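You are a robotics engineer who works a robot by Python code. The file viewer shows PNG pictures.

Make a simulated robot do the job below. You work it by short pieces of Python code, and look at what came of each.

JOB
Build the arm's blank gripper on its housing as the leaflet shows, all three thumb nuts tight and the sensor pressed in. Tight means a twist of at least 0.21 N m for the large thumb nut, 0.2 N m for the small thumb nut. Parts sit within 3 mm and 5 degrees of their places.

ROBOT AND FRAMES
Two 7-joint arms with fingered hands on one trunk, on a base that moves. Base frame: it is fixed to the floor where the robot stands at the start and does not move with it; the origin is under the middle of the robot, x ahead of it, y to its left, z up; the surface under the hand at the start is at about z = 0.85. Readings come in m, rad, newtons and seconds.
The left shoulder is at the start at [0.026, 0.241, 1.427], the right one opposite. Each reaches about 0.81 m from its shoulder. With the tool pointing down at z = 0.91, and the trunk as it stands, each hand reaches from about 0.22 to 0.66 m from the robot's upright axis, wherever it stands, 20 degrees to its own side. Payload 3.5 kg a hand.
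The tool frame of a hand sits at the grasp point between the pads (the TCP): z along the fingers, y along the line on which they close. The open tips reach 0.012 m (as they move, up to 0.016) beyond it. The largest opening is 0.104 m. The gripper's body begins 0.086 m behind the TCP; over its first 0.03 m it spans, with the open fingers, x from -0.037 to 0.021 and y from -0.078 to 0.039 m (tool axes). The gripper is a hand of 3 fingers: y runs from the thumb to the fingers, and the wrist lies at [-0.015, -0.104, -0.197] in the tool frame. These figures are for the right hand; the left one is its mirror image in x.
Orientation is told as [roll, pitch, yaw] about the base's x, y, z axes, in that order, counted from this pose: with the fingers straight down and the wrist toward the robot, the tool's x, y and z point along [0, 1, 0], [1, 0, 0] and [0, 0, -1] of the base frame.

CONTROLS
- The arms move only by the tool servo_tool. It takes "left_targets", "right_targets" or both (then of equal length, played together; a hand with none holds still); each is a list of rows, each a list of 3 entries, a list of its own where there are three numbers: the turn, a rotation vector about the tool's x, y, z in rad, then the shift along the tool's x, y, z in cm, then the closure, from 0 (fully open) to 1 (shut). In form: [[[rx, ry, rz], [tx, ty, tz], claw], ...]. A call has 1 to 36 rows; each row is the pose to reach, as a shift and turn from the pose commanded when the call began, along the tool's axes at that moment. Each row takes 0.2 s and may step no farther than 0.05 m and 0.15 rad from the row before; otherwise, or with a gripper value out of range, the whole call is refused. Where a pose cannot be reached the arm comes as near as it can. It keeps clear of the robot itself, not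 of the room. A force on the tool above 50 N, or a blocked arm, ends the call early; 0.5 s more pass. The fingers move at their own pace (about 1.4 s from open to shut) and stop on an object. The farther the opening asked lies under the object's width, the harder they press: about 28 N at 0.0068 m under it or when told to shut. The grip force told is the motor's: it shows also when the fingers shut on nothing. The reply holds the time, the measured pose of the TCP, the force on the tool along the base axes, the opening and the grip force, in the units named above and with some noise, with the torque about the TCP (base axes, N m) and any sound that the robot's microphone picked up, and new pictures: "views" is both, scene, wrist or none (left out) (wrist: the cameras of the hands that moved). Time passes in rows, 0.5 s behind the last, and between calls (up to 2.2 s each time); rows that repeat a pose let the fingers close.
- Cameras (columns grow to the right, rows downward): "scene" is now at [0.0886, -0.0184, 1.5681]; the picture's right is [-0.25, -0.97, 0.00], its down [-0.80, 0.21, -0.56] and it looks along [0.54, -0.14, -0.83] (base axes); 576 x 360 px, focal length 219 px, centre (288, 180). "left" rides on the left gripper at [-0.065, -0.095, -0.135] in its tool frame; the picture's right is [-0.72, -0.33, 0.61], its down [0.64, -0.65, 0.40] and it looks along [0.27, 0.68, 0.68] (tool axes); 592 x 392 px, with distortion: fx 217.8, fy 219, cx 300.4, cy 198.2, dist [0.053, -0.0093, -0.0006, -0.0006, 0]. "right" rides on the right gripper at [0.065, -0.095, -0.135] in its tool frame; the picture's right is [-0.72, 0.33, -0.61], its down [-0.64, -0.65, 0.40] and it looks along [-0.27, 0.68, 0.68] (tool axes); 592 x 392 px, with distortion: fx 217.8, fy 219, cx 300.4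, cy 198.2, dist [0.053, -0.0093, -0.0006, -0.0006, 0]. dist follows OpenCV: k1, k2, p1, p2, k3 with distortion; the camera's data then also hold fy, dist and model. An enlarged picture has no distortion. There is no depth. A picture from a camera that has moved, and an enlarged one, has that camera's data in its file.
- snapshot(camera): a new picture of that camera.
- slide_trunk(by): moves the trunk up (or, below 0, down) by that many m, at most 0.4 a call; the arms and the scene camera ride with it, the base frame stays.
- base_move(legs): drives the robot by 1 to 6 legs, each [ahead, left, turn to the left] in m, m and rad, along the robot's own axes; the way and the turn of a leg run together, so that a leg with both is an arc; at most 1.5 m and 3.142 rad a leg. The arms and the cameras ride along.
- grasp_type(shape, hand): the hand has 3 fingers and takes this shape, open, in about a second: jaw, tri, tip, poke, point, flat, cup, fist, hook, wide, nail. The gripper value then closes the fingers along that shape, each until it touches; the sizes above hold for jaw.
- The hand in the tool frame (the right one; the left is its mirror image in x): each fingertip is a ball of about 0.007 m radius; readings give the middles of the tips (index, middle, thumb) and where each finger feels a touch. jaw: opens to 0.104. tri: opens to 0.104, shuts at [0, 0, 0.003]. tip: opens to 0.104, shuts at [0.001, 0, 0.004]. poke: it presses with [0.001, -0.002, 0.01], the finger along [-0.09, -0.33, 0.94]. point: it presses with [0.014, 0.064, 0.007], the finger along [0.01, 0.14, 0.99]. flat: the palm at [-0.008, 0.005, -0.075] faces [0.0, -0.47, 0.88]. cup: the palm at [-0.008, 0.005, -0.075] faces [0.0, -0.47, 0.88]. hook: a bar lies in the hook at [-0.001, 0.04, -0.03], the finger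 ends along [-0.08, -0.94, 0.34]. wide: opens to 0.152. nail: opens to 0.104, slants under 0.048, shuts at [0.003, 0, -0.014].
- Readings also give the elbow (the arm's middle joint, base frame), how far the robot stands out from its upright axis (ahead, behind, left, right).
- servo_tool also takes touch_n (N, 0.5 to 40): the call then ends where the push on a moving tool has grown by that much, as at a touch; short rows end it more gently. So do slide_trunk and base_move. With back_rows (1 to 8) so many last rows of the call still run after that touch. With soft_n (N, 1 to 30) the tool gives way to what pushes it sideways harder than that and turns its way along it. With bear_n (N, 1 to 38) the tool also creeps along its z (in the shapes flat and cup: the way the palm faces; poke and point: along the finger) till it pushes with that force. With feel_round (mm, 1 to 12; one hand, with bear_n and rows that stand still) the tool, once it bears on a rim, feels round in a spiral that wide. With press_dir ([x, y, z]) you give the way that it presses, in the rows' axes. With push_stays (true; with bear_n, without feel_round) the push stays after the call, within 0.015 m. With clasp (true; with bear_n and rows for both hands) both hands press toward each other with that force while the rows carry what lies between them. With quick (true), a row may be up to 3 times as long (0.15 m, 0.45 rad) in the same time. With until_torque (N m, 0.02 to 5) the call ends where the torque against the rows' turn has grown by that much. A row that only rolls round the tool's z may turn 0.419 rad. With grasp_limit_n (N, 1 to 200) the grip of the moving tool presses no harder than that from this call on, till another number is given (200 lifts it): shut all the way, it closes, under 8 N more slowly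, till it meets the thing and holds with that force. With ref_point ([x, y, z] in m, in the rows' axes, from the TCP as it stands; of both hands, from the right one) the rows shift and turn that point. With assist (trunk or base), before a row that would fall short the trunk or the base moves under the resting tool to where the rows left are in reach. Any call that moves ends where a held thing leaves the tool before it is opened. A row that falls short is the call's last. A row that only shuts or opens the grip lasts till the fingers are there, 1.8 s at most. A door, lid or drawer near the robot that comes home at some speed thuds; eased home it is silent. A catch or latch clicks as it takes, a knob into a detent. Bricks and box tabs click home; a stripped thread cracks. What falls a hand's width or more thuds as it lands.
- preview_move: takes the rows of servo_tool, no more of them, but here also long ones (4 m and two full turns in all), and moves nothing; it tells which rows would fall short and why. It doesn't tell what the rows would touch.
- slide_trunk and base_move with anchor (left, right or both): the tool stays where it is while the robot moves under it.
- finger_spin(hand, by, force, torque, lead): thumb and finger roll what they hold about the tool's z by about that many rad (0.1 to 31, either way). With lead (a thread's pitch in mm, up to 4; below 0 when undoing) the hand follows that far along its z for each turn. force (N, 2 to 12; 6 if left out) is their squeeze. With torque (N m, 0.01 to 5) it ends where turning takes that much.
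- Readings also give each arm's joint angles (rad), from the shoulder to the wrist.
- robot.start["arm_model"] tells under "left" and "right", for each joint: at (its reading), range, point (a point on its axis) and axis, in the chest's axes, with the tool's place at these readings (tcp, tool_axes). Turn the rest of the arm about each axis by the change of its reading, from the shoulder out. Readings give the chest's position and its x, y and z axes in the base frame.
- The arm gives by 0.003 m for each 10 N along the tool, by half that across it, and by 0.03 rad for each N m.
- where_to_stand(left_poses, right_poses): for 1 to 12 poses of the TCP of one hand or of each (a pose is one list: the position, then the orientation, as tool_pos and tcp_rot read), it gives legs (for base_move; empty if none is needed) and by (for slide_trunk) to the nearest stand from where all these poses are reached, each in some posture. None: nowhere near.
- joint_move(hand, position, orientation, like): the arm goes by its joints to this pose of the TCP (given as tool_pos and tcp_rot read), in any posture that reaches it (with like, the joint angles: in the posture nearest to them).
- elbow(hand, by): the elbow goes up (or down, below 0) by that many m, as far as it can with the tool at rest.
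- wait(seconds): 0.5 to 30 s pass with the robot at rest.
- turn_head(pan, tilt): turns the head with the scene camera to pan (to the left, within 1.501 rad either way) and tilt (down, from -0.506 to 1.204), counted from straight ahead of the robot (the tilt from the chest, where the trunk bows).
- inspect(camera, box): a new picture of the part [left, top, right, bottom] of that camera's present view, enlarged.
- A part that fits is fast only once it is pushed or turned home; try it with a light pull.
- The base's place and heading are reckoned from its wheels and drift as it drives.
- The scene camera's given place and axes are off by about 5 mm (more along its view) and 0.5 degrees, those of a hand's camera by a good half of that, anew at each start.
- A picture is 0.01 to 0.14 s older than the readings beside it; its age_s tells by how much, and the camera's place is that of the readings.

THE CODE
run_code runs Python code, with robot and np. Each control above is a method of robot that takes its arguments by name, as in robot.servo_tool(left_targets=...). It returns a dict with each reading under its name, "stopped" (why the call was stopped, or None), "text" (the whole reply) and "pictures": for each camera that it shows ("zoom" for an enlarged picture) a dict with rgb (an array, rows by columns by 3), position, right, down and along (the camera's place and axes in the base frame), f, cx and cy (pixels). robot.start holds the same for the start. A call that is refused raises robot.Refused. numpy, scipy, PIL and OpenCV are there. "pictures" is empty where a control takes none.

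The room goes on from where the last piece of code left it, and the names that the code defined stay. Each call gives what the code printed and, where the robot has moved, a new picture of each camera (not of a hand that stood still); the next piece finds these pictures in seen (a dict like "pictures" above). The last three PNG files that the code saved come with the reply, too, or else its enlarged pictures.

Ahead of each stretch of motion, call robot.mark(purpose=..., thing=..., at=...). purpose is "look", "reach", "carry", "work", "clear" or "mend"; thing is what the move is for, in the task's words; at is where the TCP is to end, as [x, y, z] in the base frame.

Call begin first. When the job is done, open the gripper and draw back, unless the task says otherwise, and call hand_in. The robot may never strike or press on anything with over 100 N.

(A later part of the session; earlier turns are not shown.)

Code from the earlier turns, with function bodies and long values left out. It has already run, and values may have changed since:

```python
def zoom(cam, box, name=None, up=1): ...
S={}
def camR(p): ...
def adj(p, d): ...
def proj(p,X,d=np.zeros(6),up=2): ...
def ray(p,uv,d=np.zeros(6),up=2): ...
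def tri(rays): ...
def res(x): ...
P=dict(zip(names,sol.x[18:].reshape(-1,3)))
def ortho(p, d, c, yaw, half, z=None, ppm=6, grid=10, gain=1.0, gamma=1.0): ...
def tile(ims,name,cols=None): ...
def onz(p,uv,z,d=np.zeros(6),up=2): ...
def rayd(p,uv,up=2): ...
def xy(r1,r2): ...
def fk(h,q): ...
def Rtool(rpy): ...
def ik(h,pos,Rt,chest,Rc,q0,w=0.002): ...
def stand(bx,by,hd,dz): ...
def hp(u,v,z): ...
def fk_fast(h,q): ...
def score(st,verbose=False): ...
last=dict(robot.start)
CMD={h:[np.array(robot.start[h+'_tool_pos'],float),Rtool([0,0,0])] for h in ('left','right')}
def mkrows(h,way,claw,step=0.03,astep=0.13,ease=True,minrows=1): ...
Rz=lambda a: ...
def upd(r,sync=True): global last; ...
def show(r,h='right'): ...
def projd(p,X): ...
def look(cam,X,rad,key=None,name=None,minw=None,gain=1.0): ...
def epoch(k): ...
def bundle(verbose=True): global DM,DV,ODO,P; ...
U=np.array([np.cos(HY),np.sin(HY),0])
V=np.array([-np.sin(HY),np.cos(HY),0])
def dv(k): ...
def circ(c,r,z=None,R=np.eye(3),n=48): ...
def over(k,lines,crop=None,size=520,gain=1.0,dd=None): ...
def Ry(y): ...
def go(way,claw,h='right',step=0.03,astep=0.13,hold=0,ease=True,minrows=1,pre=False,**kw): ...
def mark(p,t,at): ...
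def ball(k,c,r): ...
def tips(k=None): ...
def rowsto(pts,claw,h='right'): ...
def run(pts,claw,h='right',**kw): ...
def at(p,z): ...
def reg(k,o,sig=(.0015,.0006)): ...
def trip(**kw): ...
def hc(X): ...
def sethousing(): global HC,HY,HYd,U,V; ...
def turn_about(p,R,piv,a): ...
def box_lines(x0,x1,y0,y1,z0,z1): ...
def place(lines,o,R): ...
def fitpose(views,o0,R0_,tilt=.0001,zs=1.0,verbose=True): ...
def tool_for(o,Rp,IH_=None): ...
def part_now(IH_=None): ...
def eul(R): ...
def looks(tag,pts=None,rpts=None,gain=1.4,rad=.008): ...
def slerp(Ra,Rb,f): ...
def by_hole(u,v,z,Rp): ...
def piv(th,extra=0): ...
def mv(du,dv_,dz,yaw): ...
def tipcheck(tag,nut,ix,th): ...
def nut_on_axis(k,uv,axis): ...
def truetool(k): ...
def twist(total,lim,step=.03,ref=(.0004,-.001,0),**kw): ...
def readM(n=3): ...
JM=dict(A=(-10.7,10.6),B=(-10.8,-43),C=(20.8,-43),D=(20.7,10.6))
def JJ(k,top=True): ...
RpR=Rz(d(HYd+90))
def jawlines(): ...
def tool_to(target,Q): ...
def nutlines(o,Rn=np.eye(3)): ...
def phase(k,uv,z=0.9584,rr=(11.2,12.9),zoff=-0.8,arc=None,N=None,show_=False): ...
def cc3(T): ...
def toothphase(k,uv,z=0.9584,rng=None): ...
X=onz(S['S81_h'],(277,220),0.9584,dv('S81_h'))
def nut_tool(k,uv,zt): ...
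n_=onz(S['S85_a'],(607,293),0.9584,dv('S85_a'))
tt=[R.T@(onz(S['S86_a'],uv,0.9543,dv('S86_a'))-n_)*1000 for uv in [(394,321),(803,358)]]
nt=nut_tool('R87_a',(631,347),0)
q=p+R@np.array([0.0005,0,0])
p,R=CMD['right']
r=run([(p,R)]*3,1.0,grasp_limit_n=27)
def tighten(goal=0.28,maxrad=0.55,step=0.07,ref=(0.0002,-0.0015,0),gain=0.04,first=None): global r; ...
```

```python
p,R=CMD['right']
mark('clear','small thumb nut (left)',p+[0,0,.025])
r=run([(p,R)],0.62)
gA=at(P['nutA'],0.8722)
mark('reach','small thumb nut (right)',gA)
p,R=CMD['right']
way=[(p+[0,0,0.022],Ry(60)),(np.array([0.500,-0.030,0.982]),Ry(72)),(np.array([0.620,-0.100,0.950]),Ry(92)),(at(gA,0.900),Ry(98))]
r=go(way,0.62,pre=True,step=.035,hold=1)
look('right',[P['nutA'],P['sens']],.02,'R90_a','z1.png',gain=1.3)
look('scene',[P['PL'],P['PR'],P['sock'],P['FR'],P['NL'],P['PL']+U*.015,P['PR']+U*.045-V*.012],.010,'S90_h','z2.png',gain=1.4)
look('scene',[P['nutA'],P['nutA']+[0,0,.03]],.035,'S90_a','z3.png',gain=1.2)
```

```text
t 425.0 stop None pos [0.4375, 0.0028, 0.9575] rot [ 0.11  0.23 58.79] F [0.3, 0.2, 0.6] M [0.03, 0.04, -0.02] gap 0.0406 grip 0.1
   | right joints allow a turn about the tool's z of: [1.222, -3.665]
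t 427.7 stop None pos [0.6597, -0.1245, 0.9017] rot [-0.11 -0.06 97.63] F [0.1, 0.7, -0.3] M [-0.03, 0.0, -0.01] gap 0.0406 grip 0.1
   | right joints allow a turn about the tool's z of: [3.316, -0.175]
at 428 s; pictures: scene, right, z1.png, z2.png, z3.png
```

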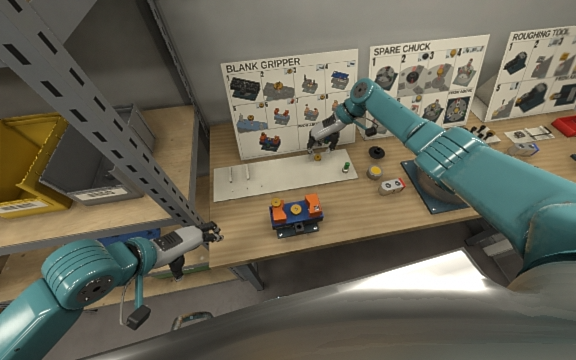

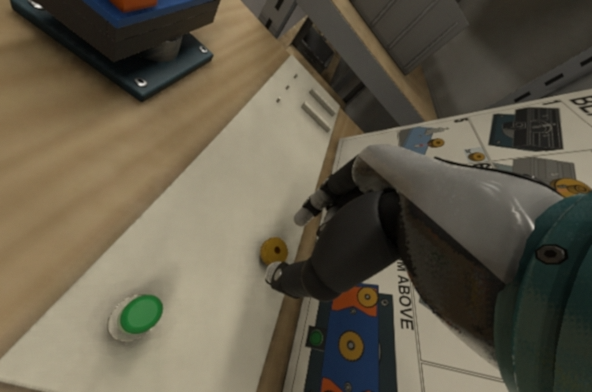

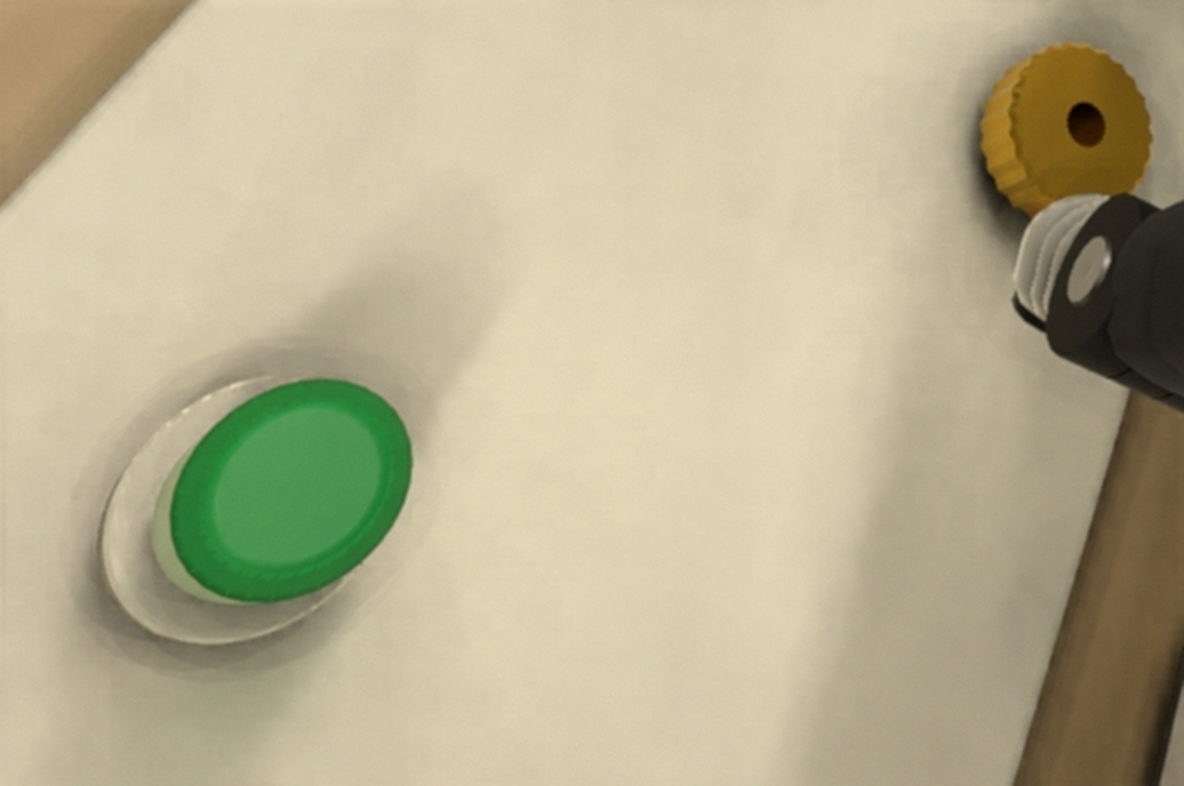

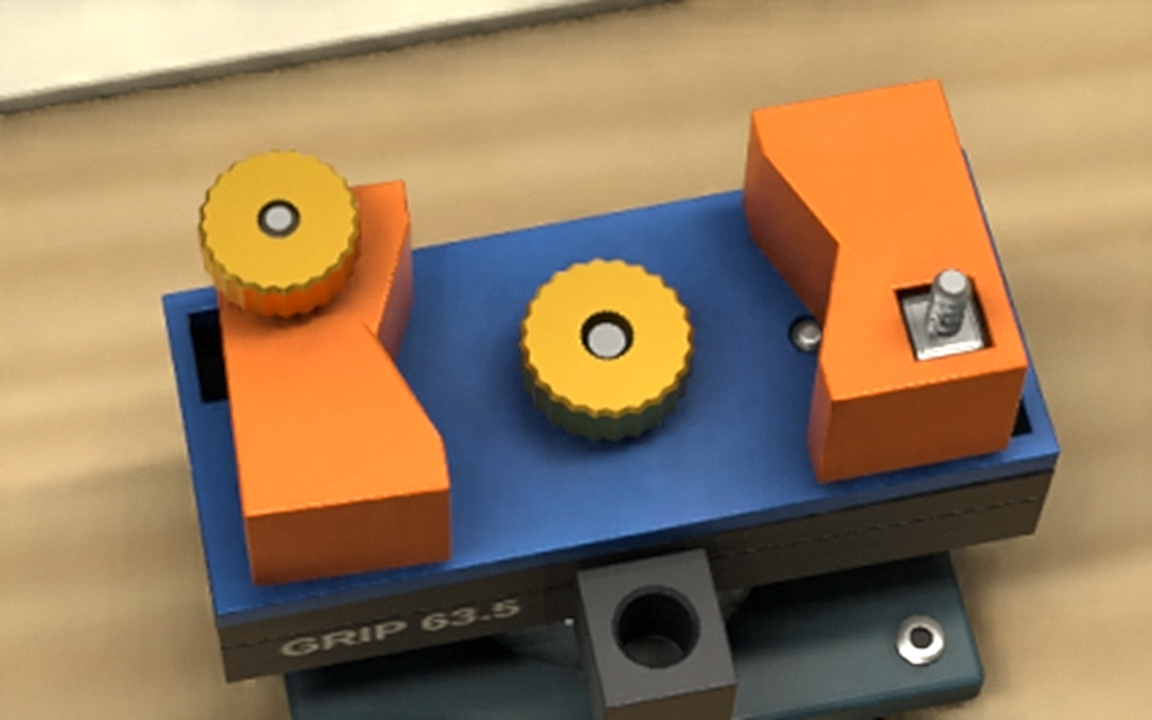

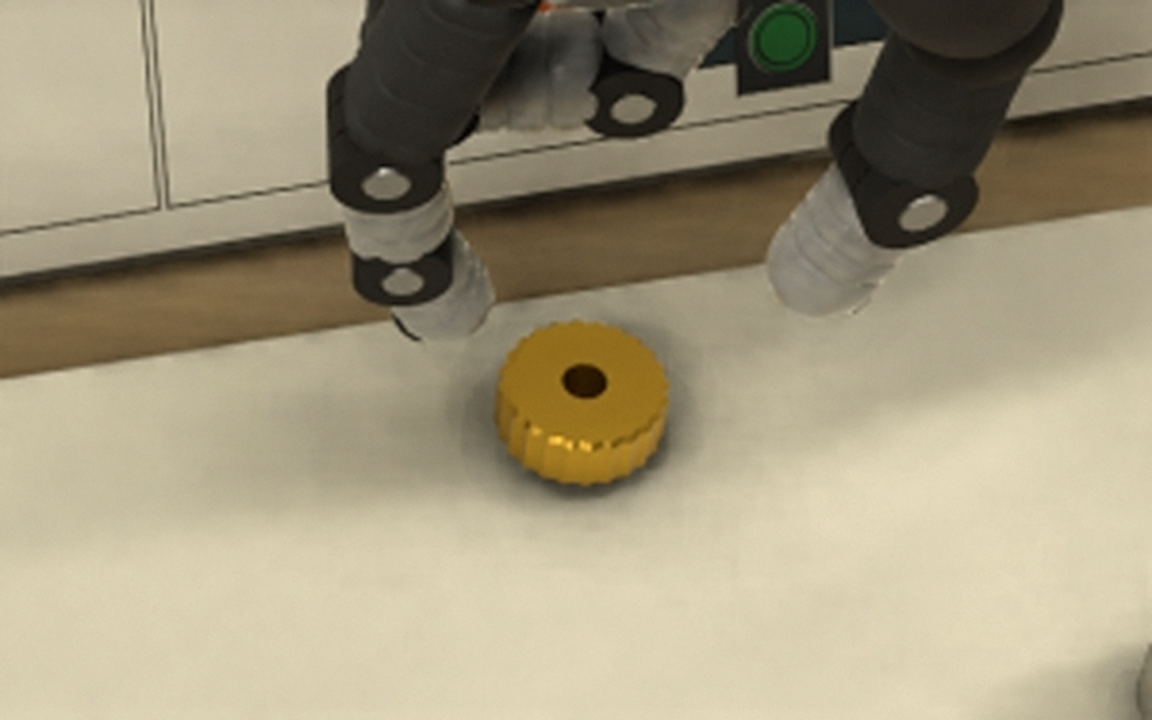

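```python
p,R=CMD['right']
reg('S90_h',dict(scrR=(920,640),stud=(605,340),sock=(656,626),cvFL=(162,297),cvNL=(215,612)))
P['PR']=onz(S['S90_h'],(953,281),0.9583,dv('S90_h')); P['nL']=onz(S['S90_h'],(279,217),0.9584,dv('S90_h')); print(hc(P['PR']),hc(P['nL']))
print('phase',toothphase('S90_h',(279,217),rng=[(-30,30),(0,45)]))
reg('R90_a',dict(nutA=(1086,124),sens=(297,486)),sig=(.003,.002)); pt,Rt=truetool('R90_a'); print((pt-p)*1000)
zt=(pt[2]-0.8715)*1000; nt=nut_tool('R90_a',(1086,124),zt); print(nt.round(1))
Rg=Ry(97.8)
tg=p+R@np.array([nt[0]-0.3,nt[1]+2.3,zt-1.2])/1000; print((tg-p)*1000)
zs=np.r_[np.linspace(p[2]-0.003,tg[2]+0.003,6),tg[2]+0.001,tg[2],tg[2]]
pts=[(at(p+(tg-p)*min(1,(i+1)/3),z),Rg) for i,z in enumerate(zs)]
r=run(pts,0.67,touch_n=3); print(r['right_fingertips'])
look('right',[P['nutA']],.026,'R91_a','z1.png',gain=1.4); look('scene',[P['nutA']],.03,'S91_a','z2.png',gain=1.3)
```

```text
S90_h e [ 0.0002  0.0004  0.0004  0.0001  0.0001 -0.0001] res [1.2 1.1 1.  4.7 2.1]
[-15.14 -50.68 958.3 ] [ 15.91  49.82 958.4 ]
phase [(np.float64(0.6), np.float64(3.1)), (np.float64(1.6), np.float64(3.3))]
R90_a e [-0.0021  0.001   0.0019 -0.0009 -0.0017  0.0002] res [1.1 0.6]
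[-1.4497  0.505  -0.089 ]
[-3.9  0.4 30.1]
[  3.8308   3.2229 -28.8999]
t 429.6 stop None pos [0.6652, -0.121, 0.8717] rot [-0.11 -0.06 97.63] F [0.5, -0.2, 0.2] M [0.03, 0.01, 0.02] gap 0.0339 grip 0.1
   | right joints allow a turn about the tool's z of: [3.142, 0.0]
[[0.0, 0.0241, 0.0042], [-0.0076, -0.0041, -0.0484], [0.0005, -0.0249, 0.0032]]
at 430 s; pictures: scene, right, z1.png, z2.png
```

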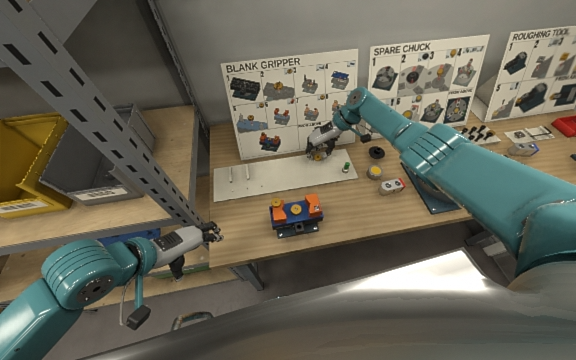

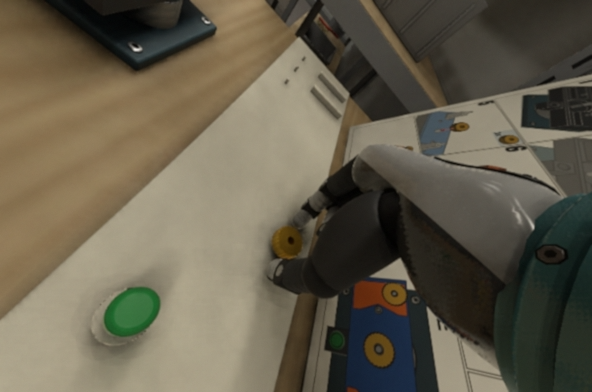

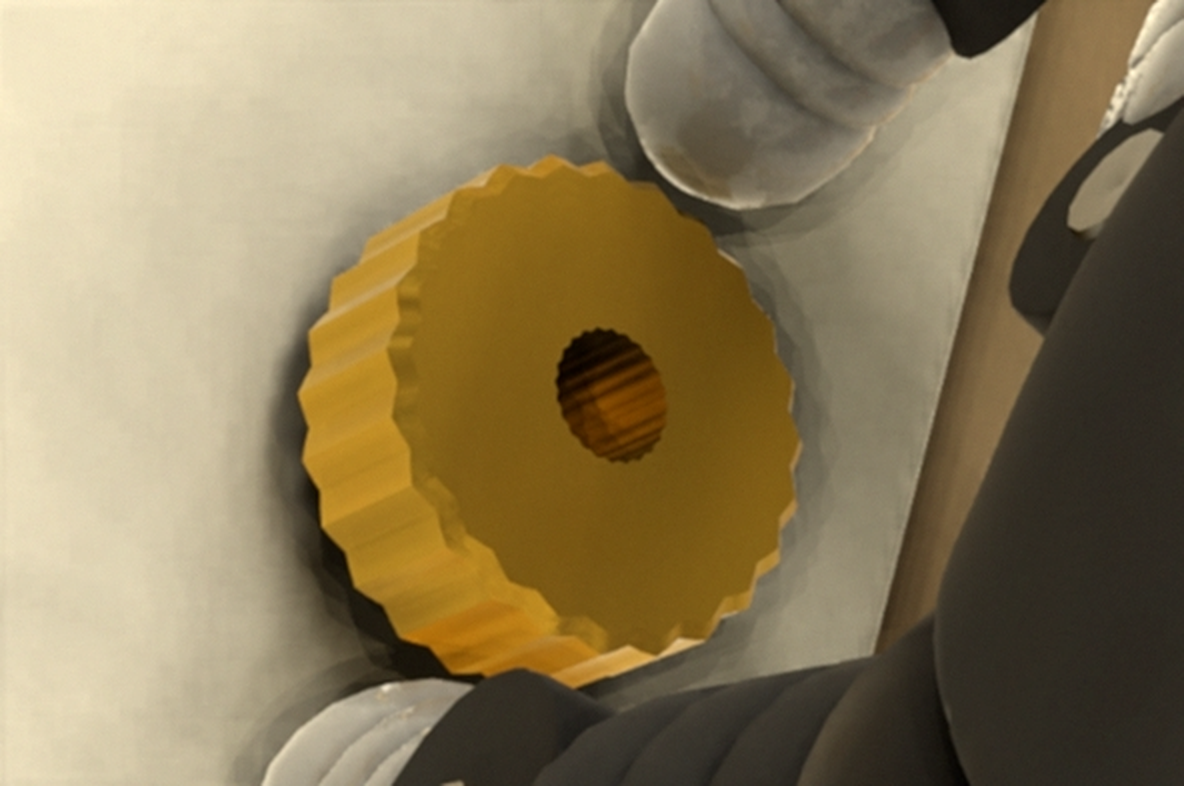

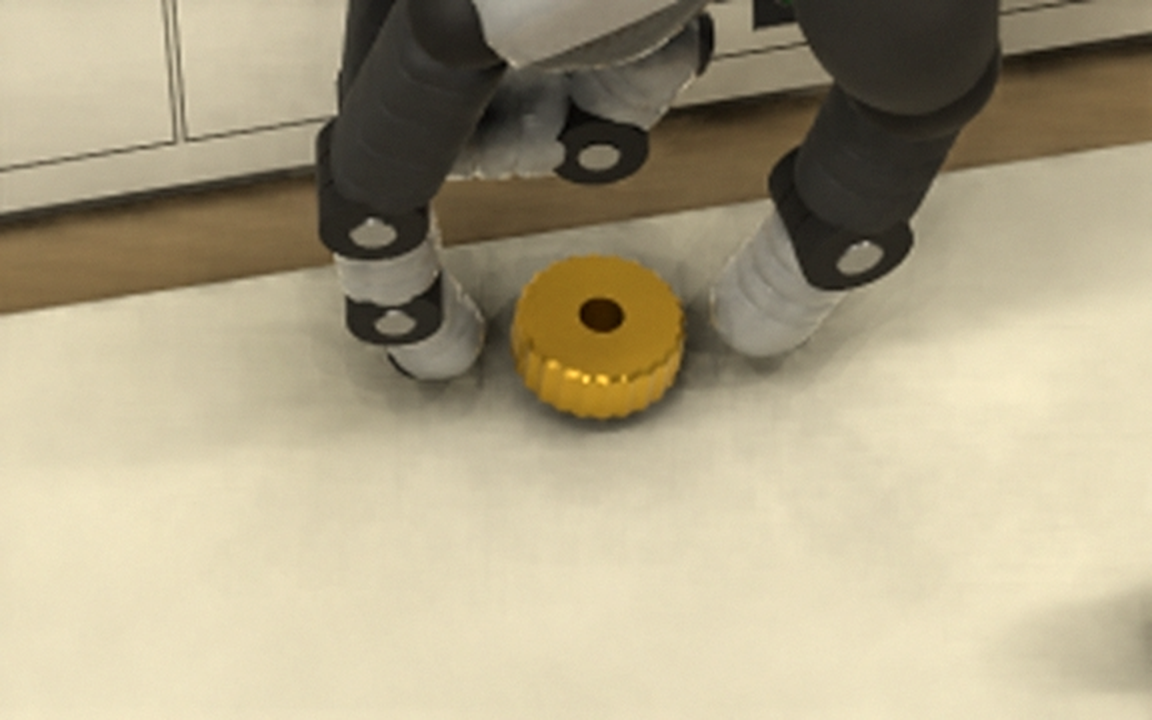

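```python
p,R=CMD['right']
nt=nut_tool('R91_a',(612,395),0.3); print(nt.round(1))
n_=onz(S['S91_a'],(601,314),0.8715,dv('S91_a'))
print(np.round([R.T@(onz(S['S91_a'],uv,0.8682,dv('S91_a'))-n_)*1000 for uv in [(437,333),(760,308)]],1))
dx=np.clip((nt[0]-0.2)*0.6,-1.5,1.5); q=p+R@np.array([dx,0,-0.3])/1000; print(dx)
r=run([(q,R)]*2,0.67)
p,R=CMD['right']
r=run([(p,R)]*3,1.0,grasp_limit_n=7); print(r['right_fingertips'])
look('right',[P['nutA']],.026,'R92_a','z1.png',gain=1.4); look('scene',[P['nutA']],.03,'S92_a','z2.png',gain=1.3)
```

```text
[ 1.5 -3.1  0.3]
[[ -1.3  24.2   3.3]
 [ -1.6 -24.8   3.3]]
0.8030628388248034
t 430.1 stop None pos [0.6652, -0.121, 0.8717] rot [-0.11 -0.06 97.63] F [-0.8, 0.3, -0.5] M [0.02, 0.0, 0.04] gap 0.0339 grip 0.1
   | right joints allow a turn about the tool's z of: [3.142, 0.0]
t 431.6 stop None pos [0.6652, -0.1212, 0.8715] rot [-0.11  0.06 97.63] F [-0.5, -0.6, 0.1] M [0.02, -0.03, -0.02] gap 0.021 grip 6.7
   | right_touch: [[0.0018, 0.0122, 0.0032], -, [0.0021, -0.0139, 0.0034]]
   | right joints allow a turn about the tool's z of: [3.142, 0.0]
[[0.0007, 0.0158, 0.0045], [-0.0088, -0.0019, -0.053], [0.0005, -0.0179, 0.0032]]
at 432 s; pictures: scene, right, z1.png, z2.png
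```

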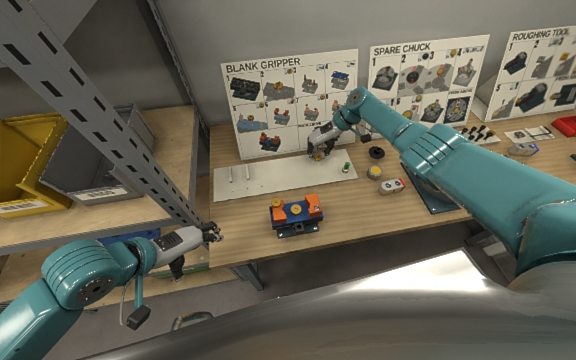

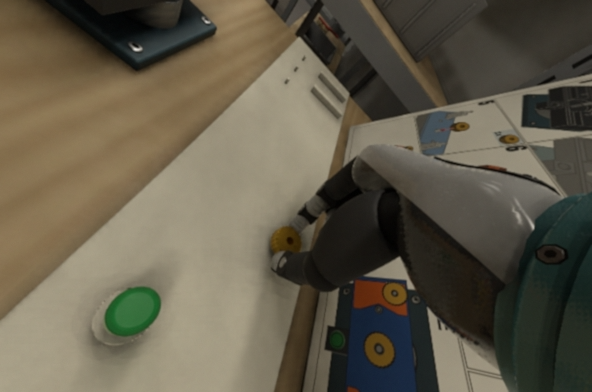

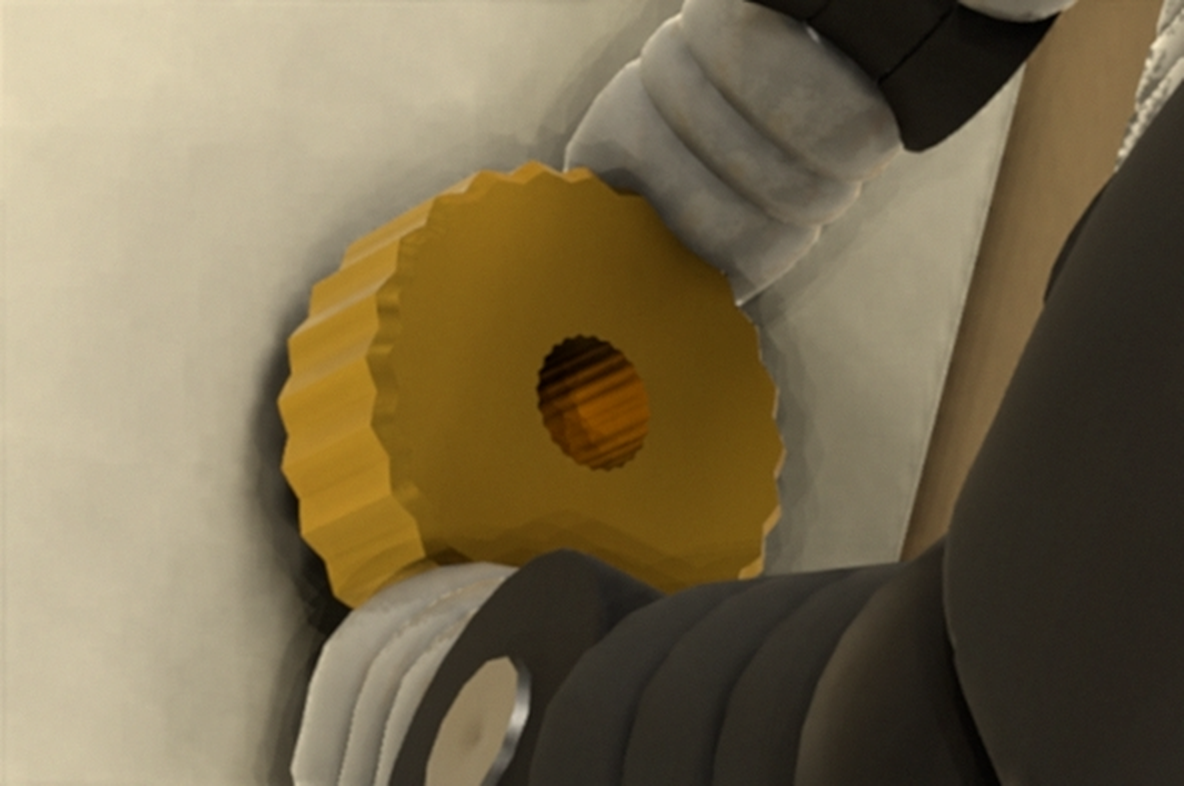

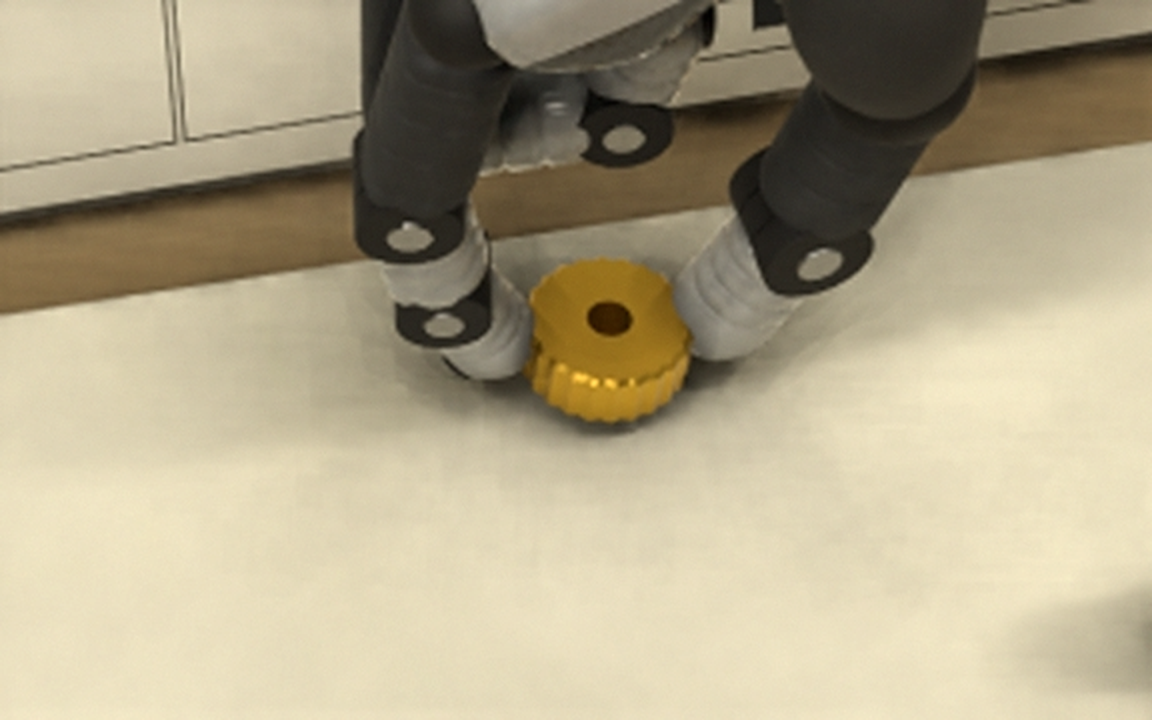

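```python
p,R=CMD['right']
print(nut_tool('R92_a',(594,402),0.2).round(1))
Rh=Ry(115); NC=np.array([0.002,-0.0015,0]); th=at(P['PR'],0.977)-Rh@NC+np.array([0.002,-0.0005,0])
mark('carry','small thumb nut (right)',at(th,0.963))
way=[(p+[0,0,0.004],R),(p+[-0.003,0.0,0.035],R),(np.array([0.590,-0.115,0.965]),Ry(103)),(np.array([0.480,-0.106,0.982]),Ry(112)),(th,Rh)]
r=go(way,1.0,pre=True,hold=1); print(r['right_fingertips'])
N0=at(P['PR'],0.970)
look('right',[N0,P['stud'],P['sock'],P['pinR'],P['scrR']],.014,'R93_b','z1.png',gain=1.4)
look('left',[N0,P['PR']-[0,0,.013],N0+[0,0,.008]],.024,'L93_a','z2.png',gain=1.5)
look('scene',[N0,P['PR']-[0,0,.013],N0+[0,0,.008]],.03,'S93_a','z3.png',gain=1.4)
```

```text
[ 2.2 -3.9  0.2]
t 434.3 stop None pos [0.4328, -0.1041, 0.9792] rot [  0.29   0.11 115.05] F [0.2, -0.4, -0.2] M [-0.02, -0.01, 0.05] gap 0.0205 grip 7.1
   | right_touch: [[0.0003, 0.0124, 0.004], -, [0.0022, -0.0129, 0.0035]]
   | right joints allow a turn about the tool's z of: [2.443, -2.967]
[[0.0007, 0.0158, 0.0045], [-0.008, -0.0017, -0.059], [0.0005, -0.0179, 0.0032]]
at 434 s; pictures: scene, right, z1.png, z2.png, z3.png
```

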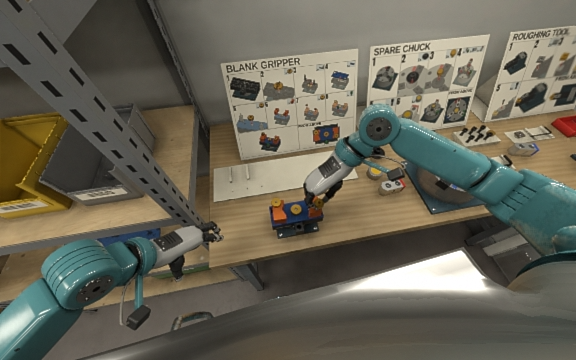

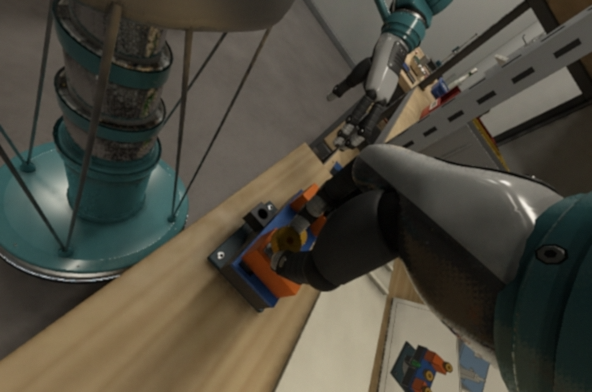

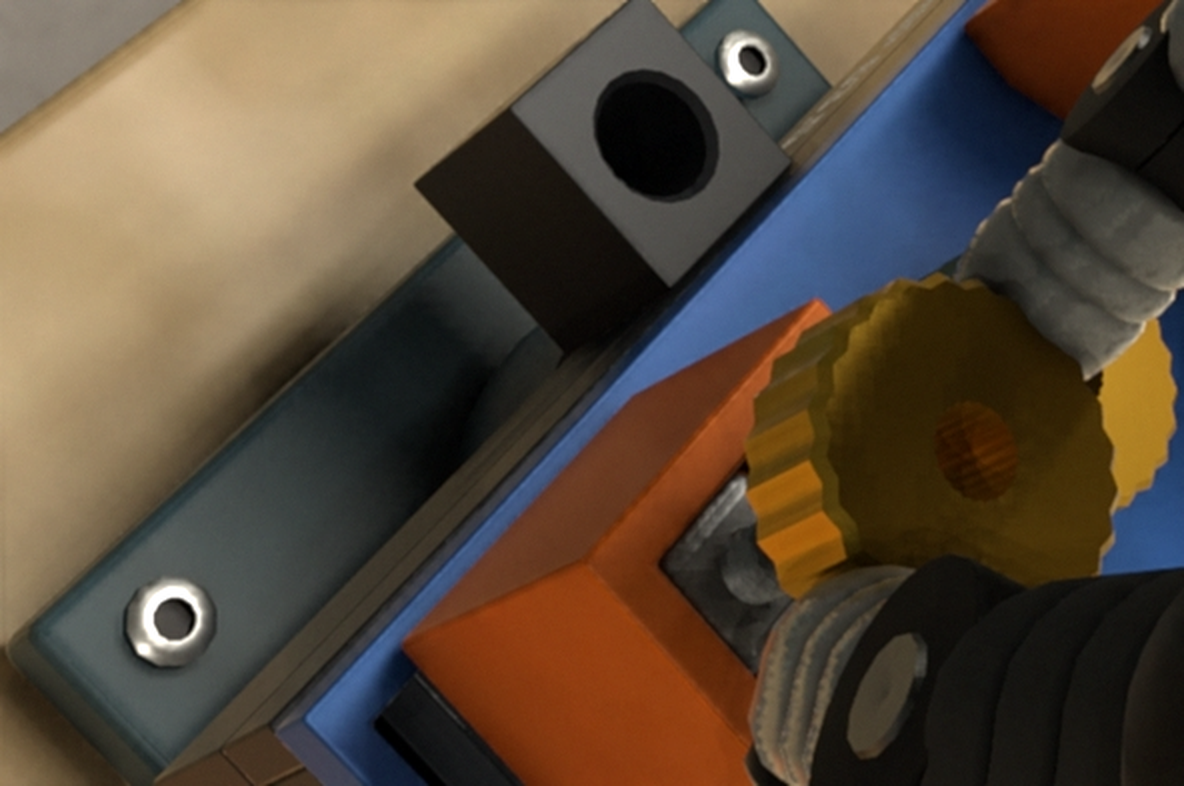

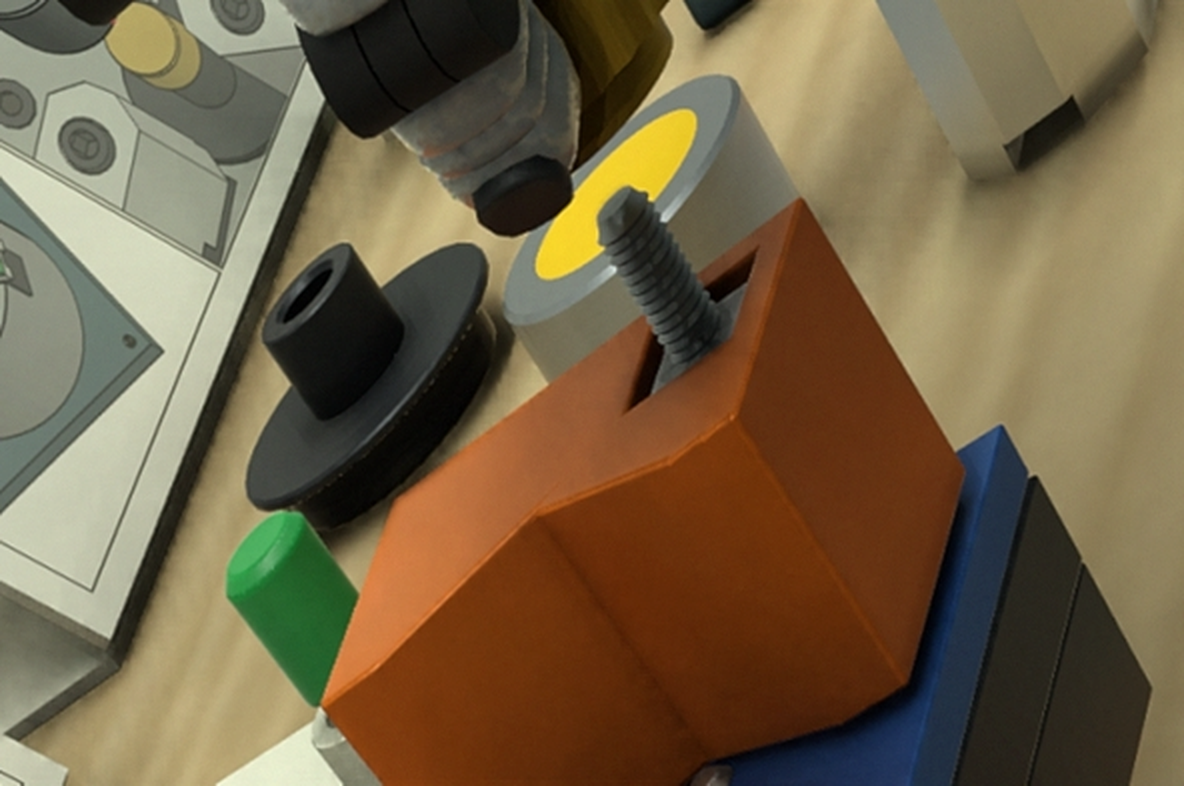

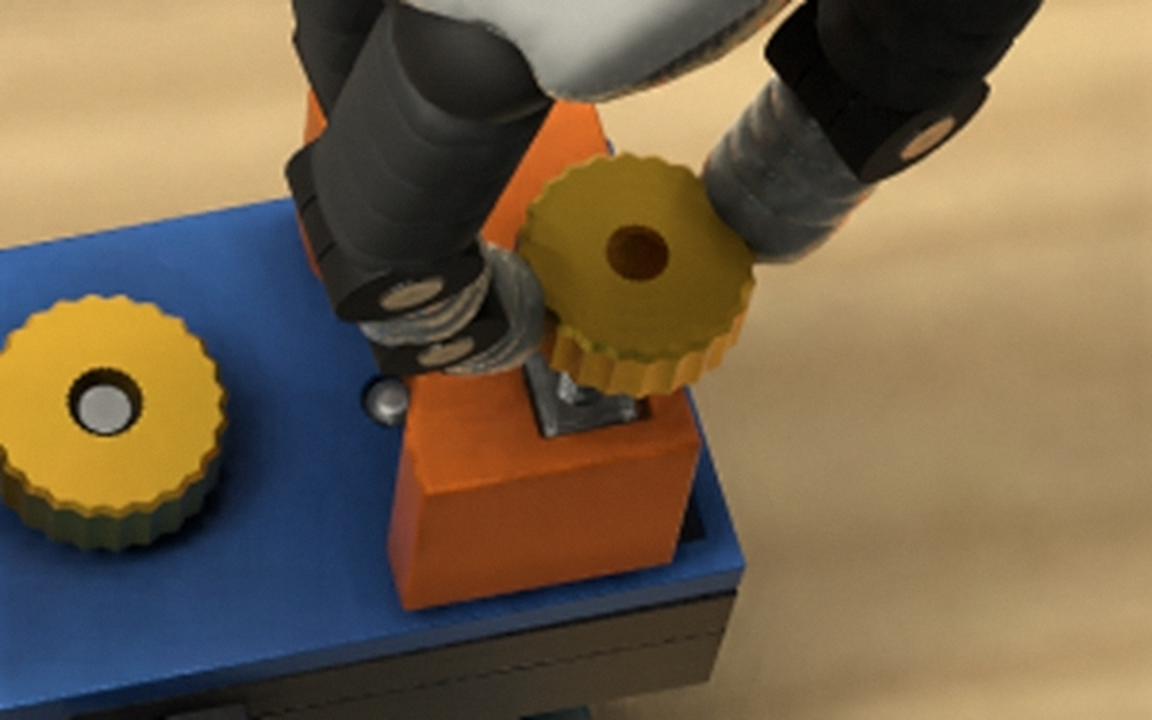

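```python
oJR,RJR=fitpose({'S90_h':[(JJ('C'),(751,112)),(JJ('B'),(939,79)),(JJ('A'),(1026,366)),(JJ('D'),(831,399)),(JJ('D',0),(819,481)),(JJ('A',0),(1007,447))]},hp(-15.5,-50.6,.9455),RpR,zs=.0005); print(hc(oJR))
for k in 'ABCD': P['JR'+k]=oJR+RJR@np.array([*JM[k],0])/1000
P['JRha']=oJR+RJR@np.array([-6.2,6.2,0])/1000
reg('R93_b',dict(scrR=(170,621),scrL=(748,62),sock=(656,134),JRA=(586,561),JRD=(818,298),JRha=(658,565)),sig=(.003,.002))
reg('S93_a',dict(stud=(104,408),JRA=(699,437),JRD=(424,494),pinR=(388,402)))
reg('L93_a',dict(PR=(614,207),JRA=(801,198),JRD=(736,415),JRC=(321,707),sens=(263,548)))
X,e=trip(R93_b=(977,451),S93_a=(637,253)); print(hc(X),e,hc(P['PR']))
p,R=CMD['right']; pt,Rt=truetool('R93_b'); print((pt-p)*1000,Rt.T@(X-pt)*1000,nut_tool('R93_b',(977,451),0.2))
tile([over('L93_a',nutlines(X),gain=1.5,size=520),over('S93_a',nutlines(X),gain=1.4,size=520),over('R93_b',nutlines(X),gain=1.6,size=520)],'z1.png')
```

```text
shift mm [-0.0175  0.1026 -0.0974] rot deg [-0.0001  0.0001  0.0169] res [2.9 2.4 3.1 5.4 1.  2.1]
[-15.49 -50.5  945.4 ]
R93_b e [ 0.0045  0.0086 -0.0006 -0.0027 -0.0011 -0.0009] res [0.6 0.8 2.4 3.3 1.5 1.9]
S93_a e [-0.0002  0.0004  0.0011 -0.      0.0003 -0.0001] res [1.9 8.3 1.8 6.1]
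L93_a e [ 0.0003 -0.0041  0.0005  0.0015 -0.0001 -0.0007] res [ 0.5  5.1  3.3 11.9  3.7]
[-17.34 -52.74 977.55] [2.0, 1.3] [-15.14 -50.68 958.3 ]
[-2.1958 -0.6042  0.5038] [ 3.2879 -0.7898  2.1545] [ 2.31   -3.8776  0.2   ]
at 434 s; pictures: z1.png
```

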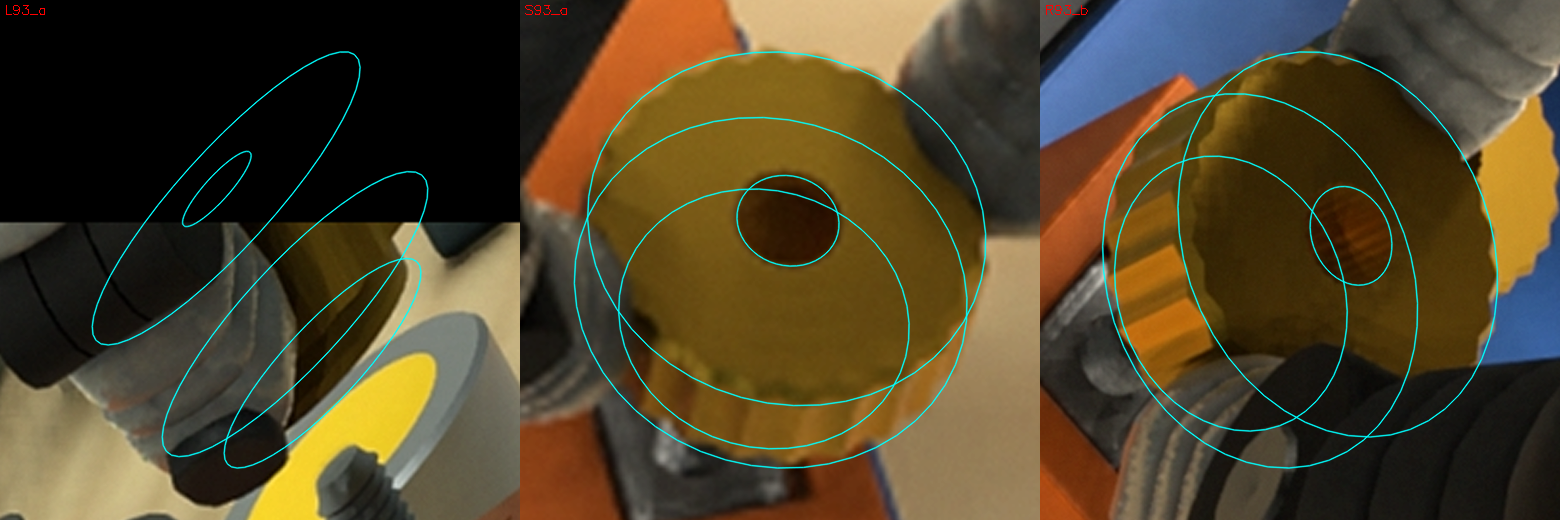

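```python
X=onz(S['S93_a'],(637,253),0.9781,dv('S93_a')); dxy=at(P['PR']-X,0); print(hc(X),dxy*1000)
pts=[(p+dxy*f-[0,0,z],R) for f,z in [(.4,.001),(.8,.0025),(1,.004),(1,.0048),(1,.0048)]]
r=run(pts,1.0,touch_n=2.5)
N0=at(P['PR'],0.966)
look('right',[N0,P['stud'],P['sock'],P['pinR'],P['scrR']],.014,'R94_b','z1.png',gain=1.4)
look('left',[N0,P['PR']-[0,0,.013],N0+[0,0,.008]],.024,'L94_a','z2.png',gain=1.7)
look('scene',[N0,P['PR']-[0,0,.013],N0+[0,0,.008]],.03,'S94_a','z3.png',gain=1.4)
```

```text
[-17.46 -52.6  978.1 ] [1.8148 2.4054 0.    ]
t 435.5 stop None pos [0.4326, -0.099, 0.9738] rot [  0.29   0.06 115.28] F [0.2, -0.4, -0.9] M [0.03, 0.02, 0.02] gap 0.0205 grip 7.5
   | right_touch: [[0.0004, 0.0124, 0.0044], -, [0.0016, -0.0126, 0.0032]]
   | right joints allow a turn about the tool's z of: [2.443, -2.967]
at 436 s; pictures: scene, right, z1.png, z2.png, z3.png
```

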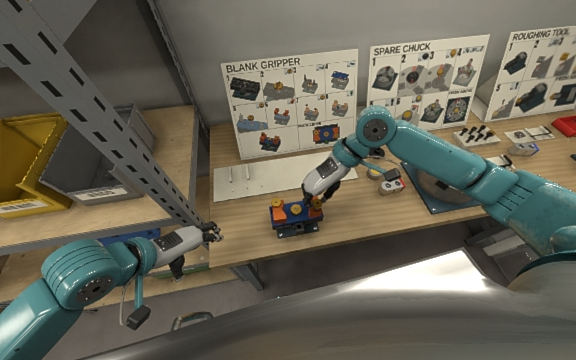

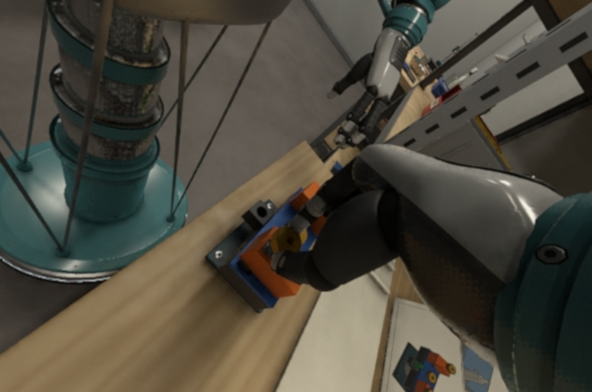

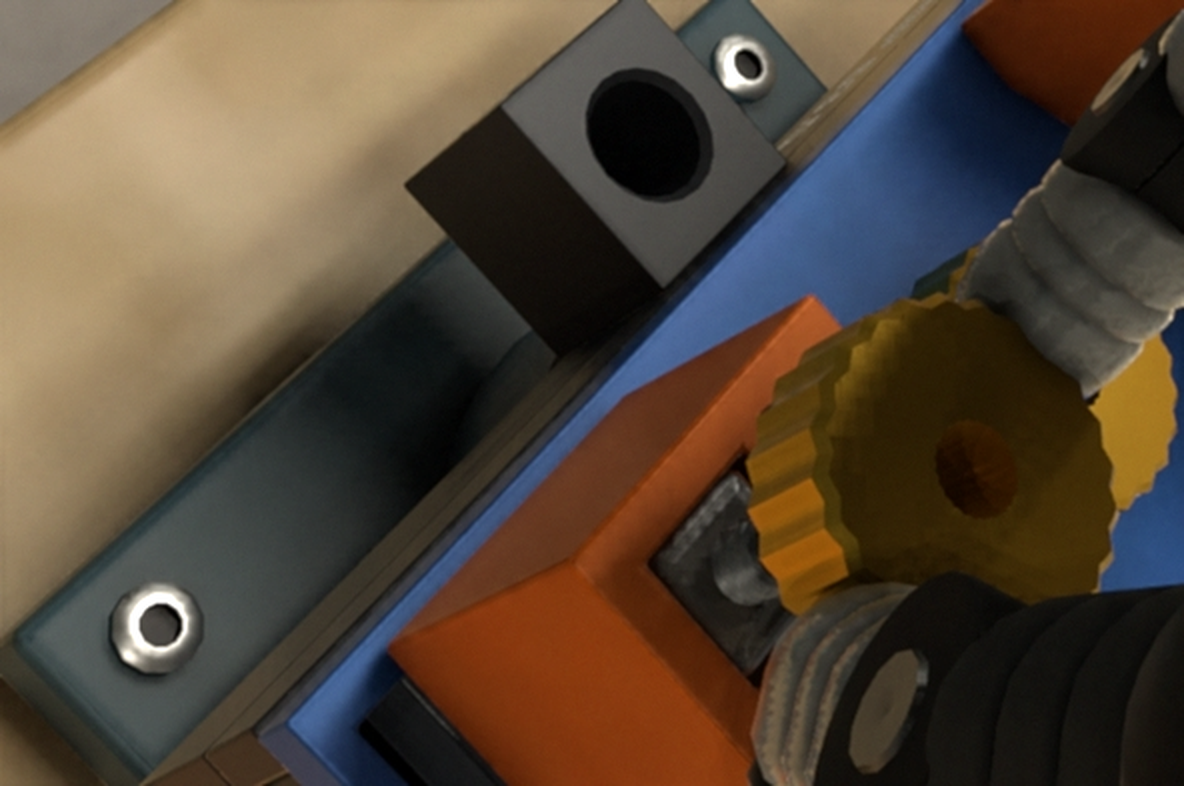

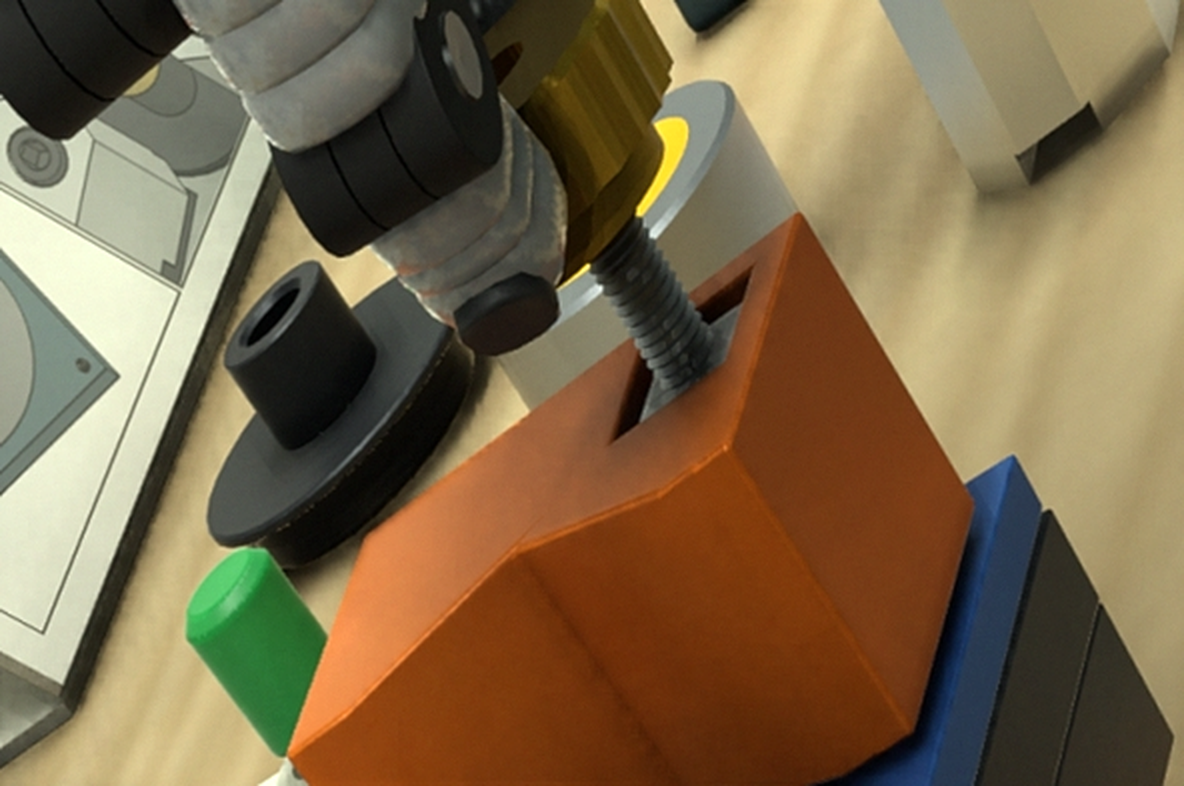

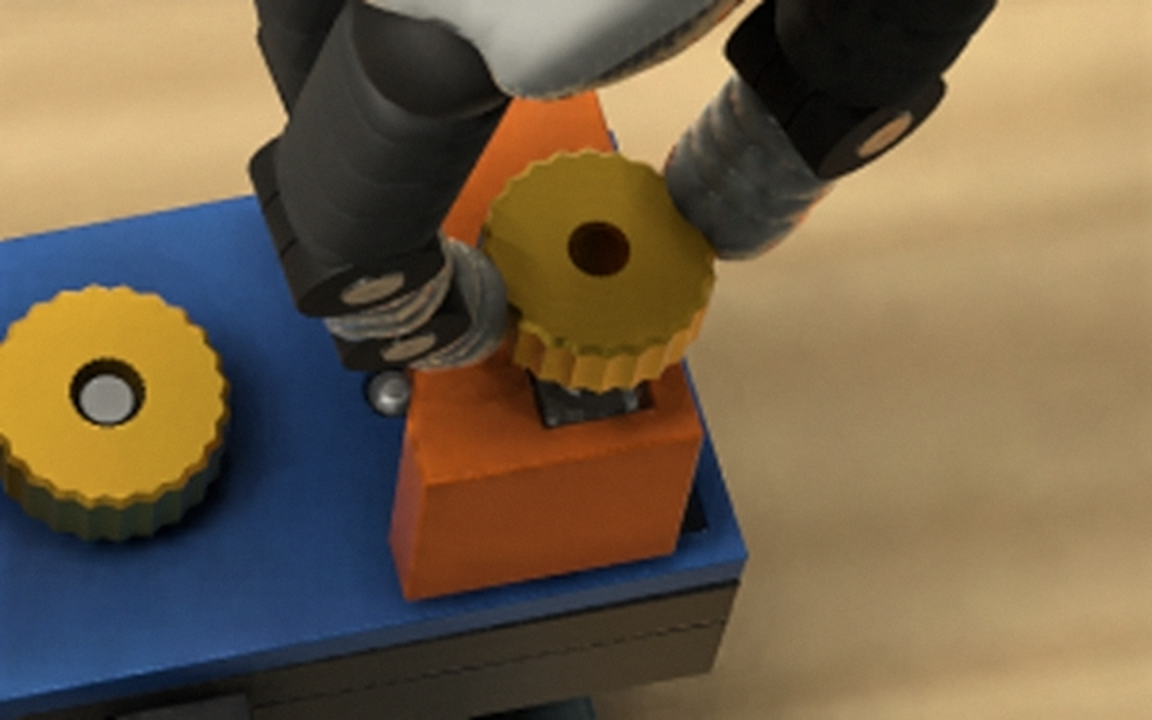

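```python
reg('R94_b',dict(scrR=(156,628),scrL=(744,67),sock=(649,134),JRA=(576,560),JRD=(810,295),JRha=(648,565)),sig=(.003,.002))
reg('S94_a',dict(stud=(106,398),JRA=(701,430),JRD=(426,484),pinR=(390,392)))
DV['L94']=dv('L93_a')
X,e=trip(R94_b=(978,469),S94_a=(599,248)); print(hc(X),e,hc(P['PR']))
X2,e=trip(L94_a=(497,70),S94_a=(599,248)); print(hc(X2),e)
ax=[np.array([at(P['PR'],0.944),at(P['PR'],0.975)])]
Xm=onz(S['S94_a'],(599,248),0.9728,dv('S94_a')); print(hc(Xm))
tile([over('L94_a',nutlines(Xm)+ax,gain=1.9,size=700),over('R94_b',nutlines(Xm)+ax,gain=1.8,size=700)],'z1.png')
```

```text
R94_b e [ 0.0041  0.0108 -0.001  -0.0028 -0.0011  0.0012] res [1.  0.9 2.  6.  0.5 1.5]
S94_a e [-0.0002  0.0004  0.001  -0.      0.0003 -0.0001] res [1.8 5.3 1.8 6. ]
[-14.51 -49.69 972.38] [0.7, 0.5] [-15.14 -50.68 958.3 ]
[-14.7  -49.64 972.67] [1.2, 0.9]
[-14.66 -49.58 972.8 ]
at 436 s; pictures: z1.png
```

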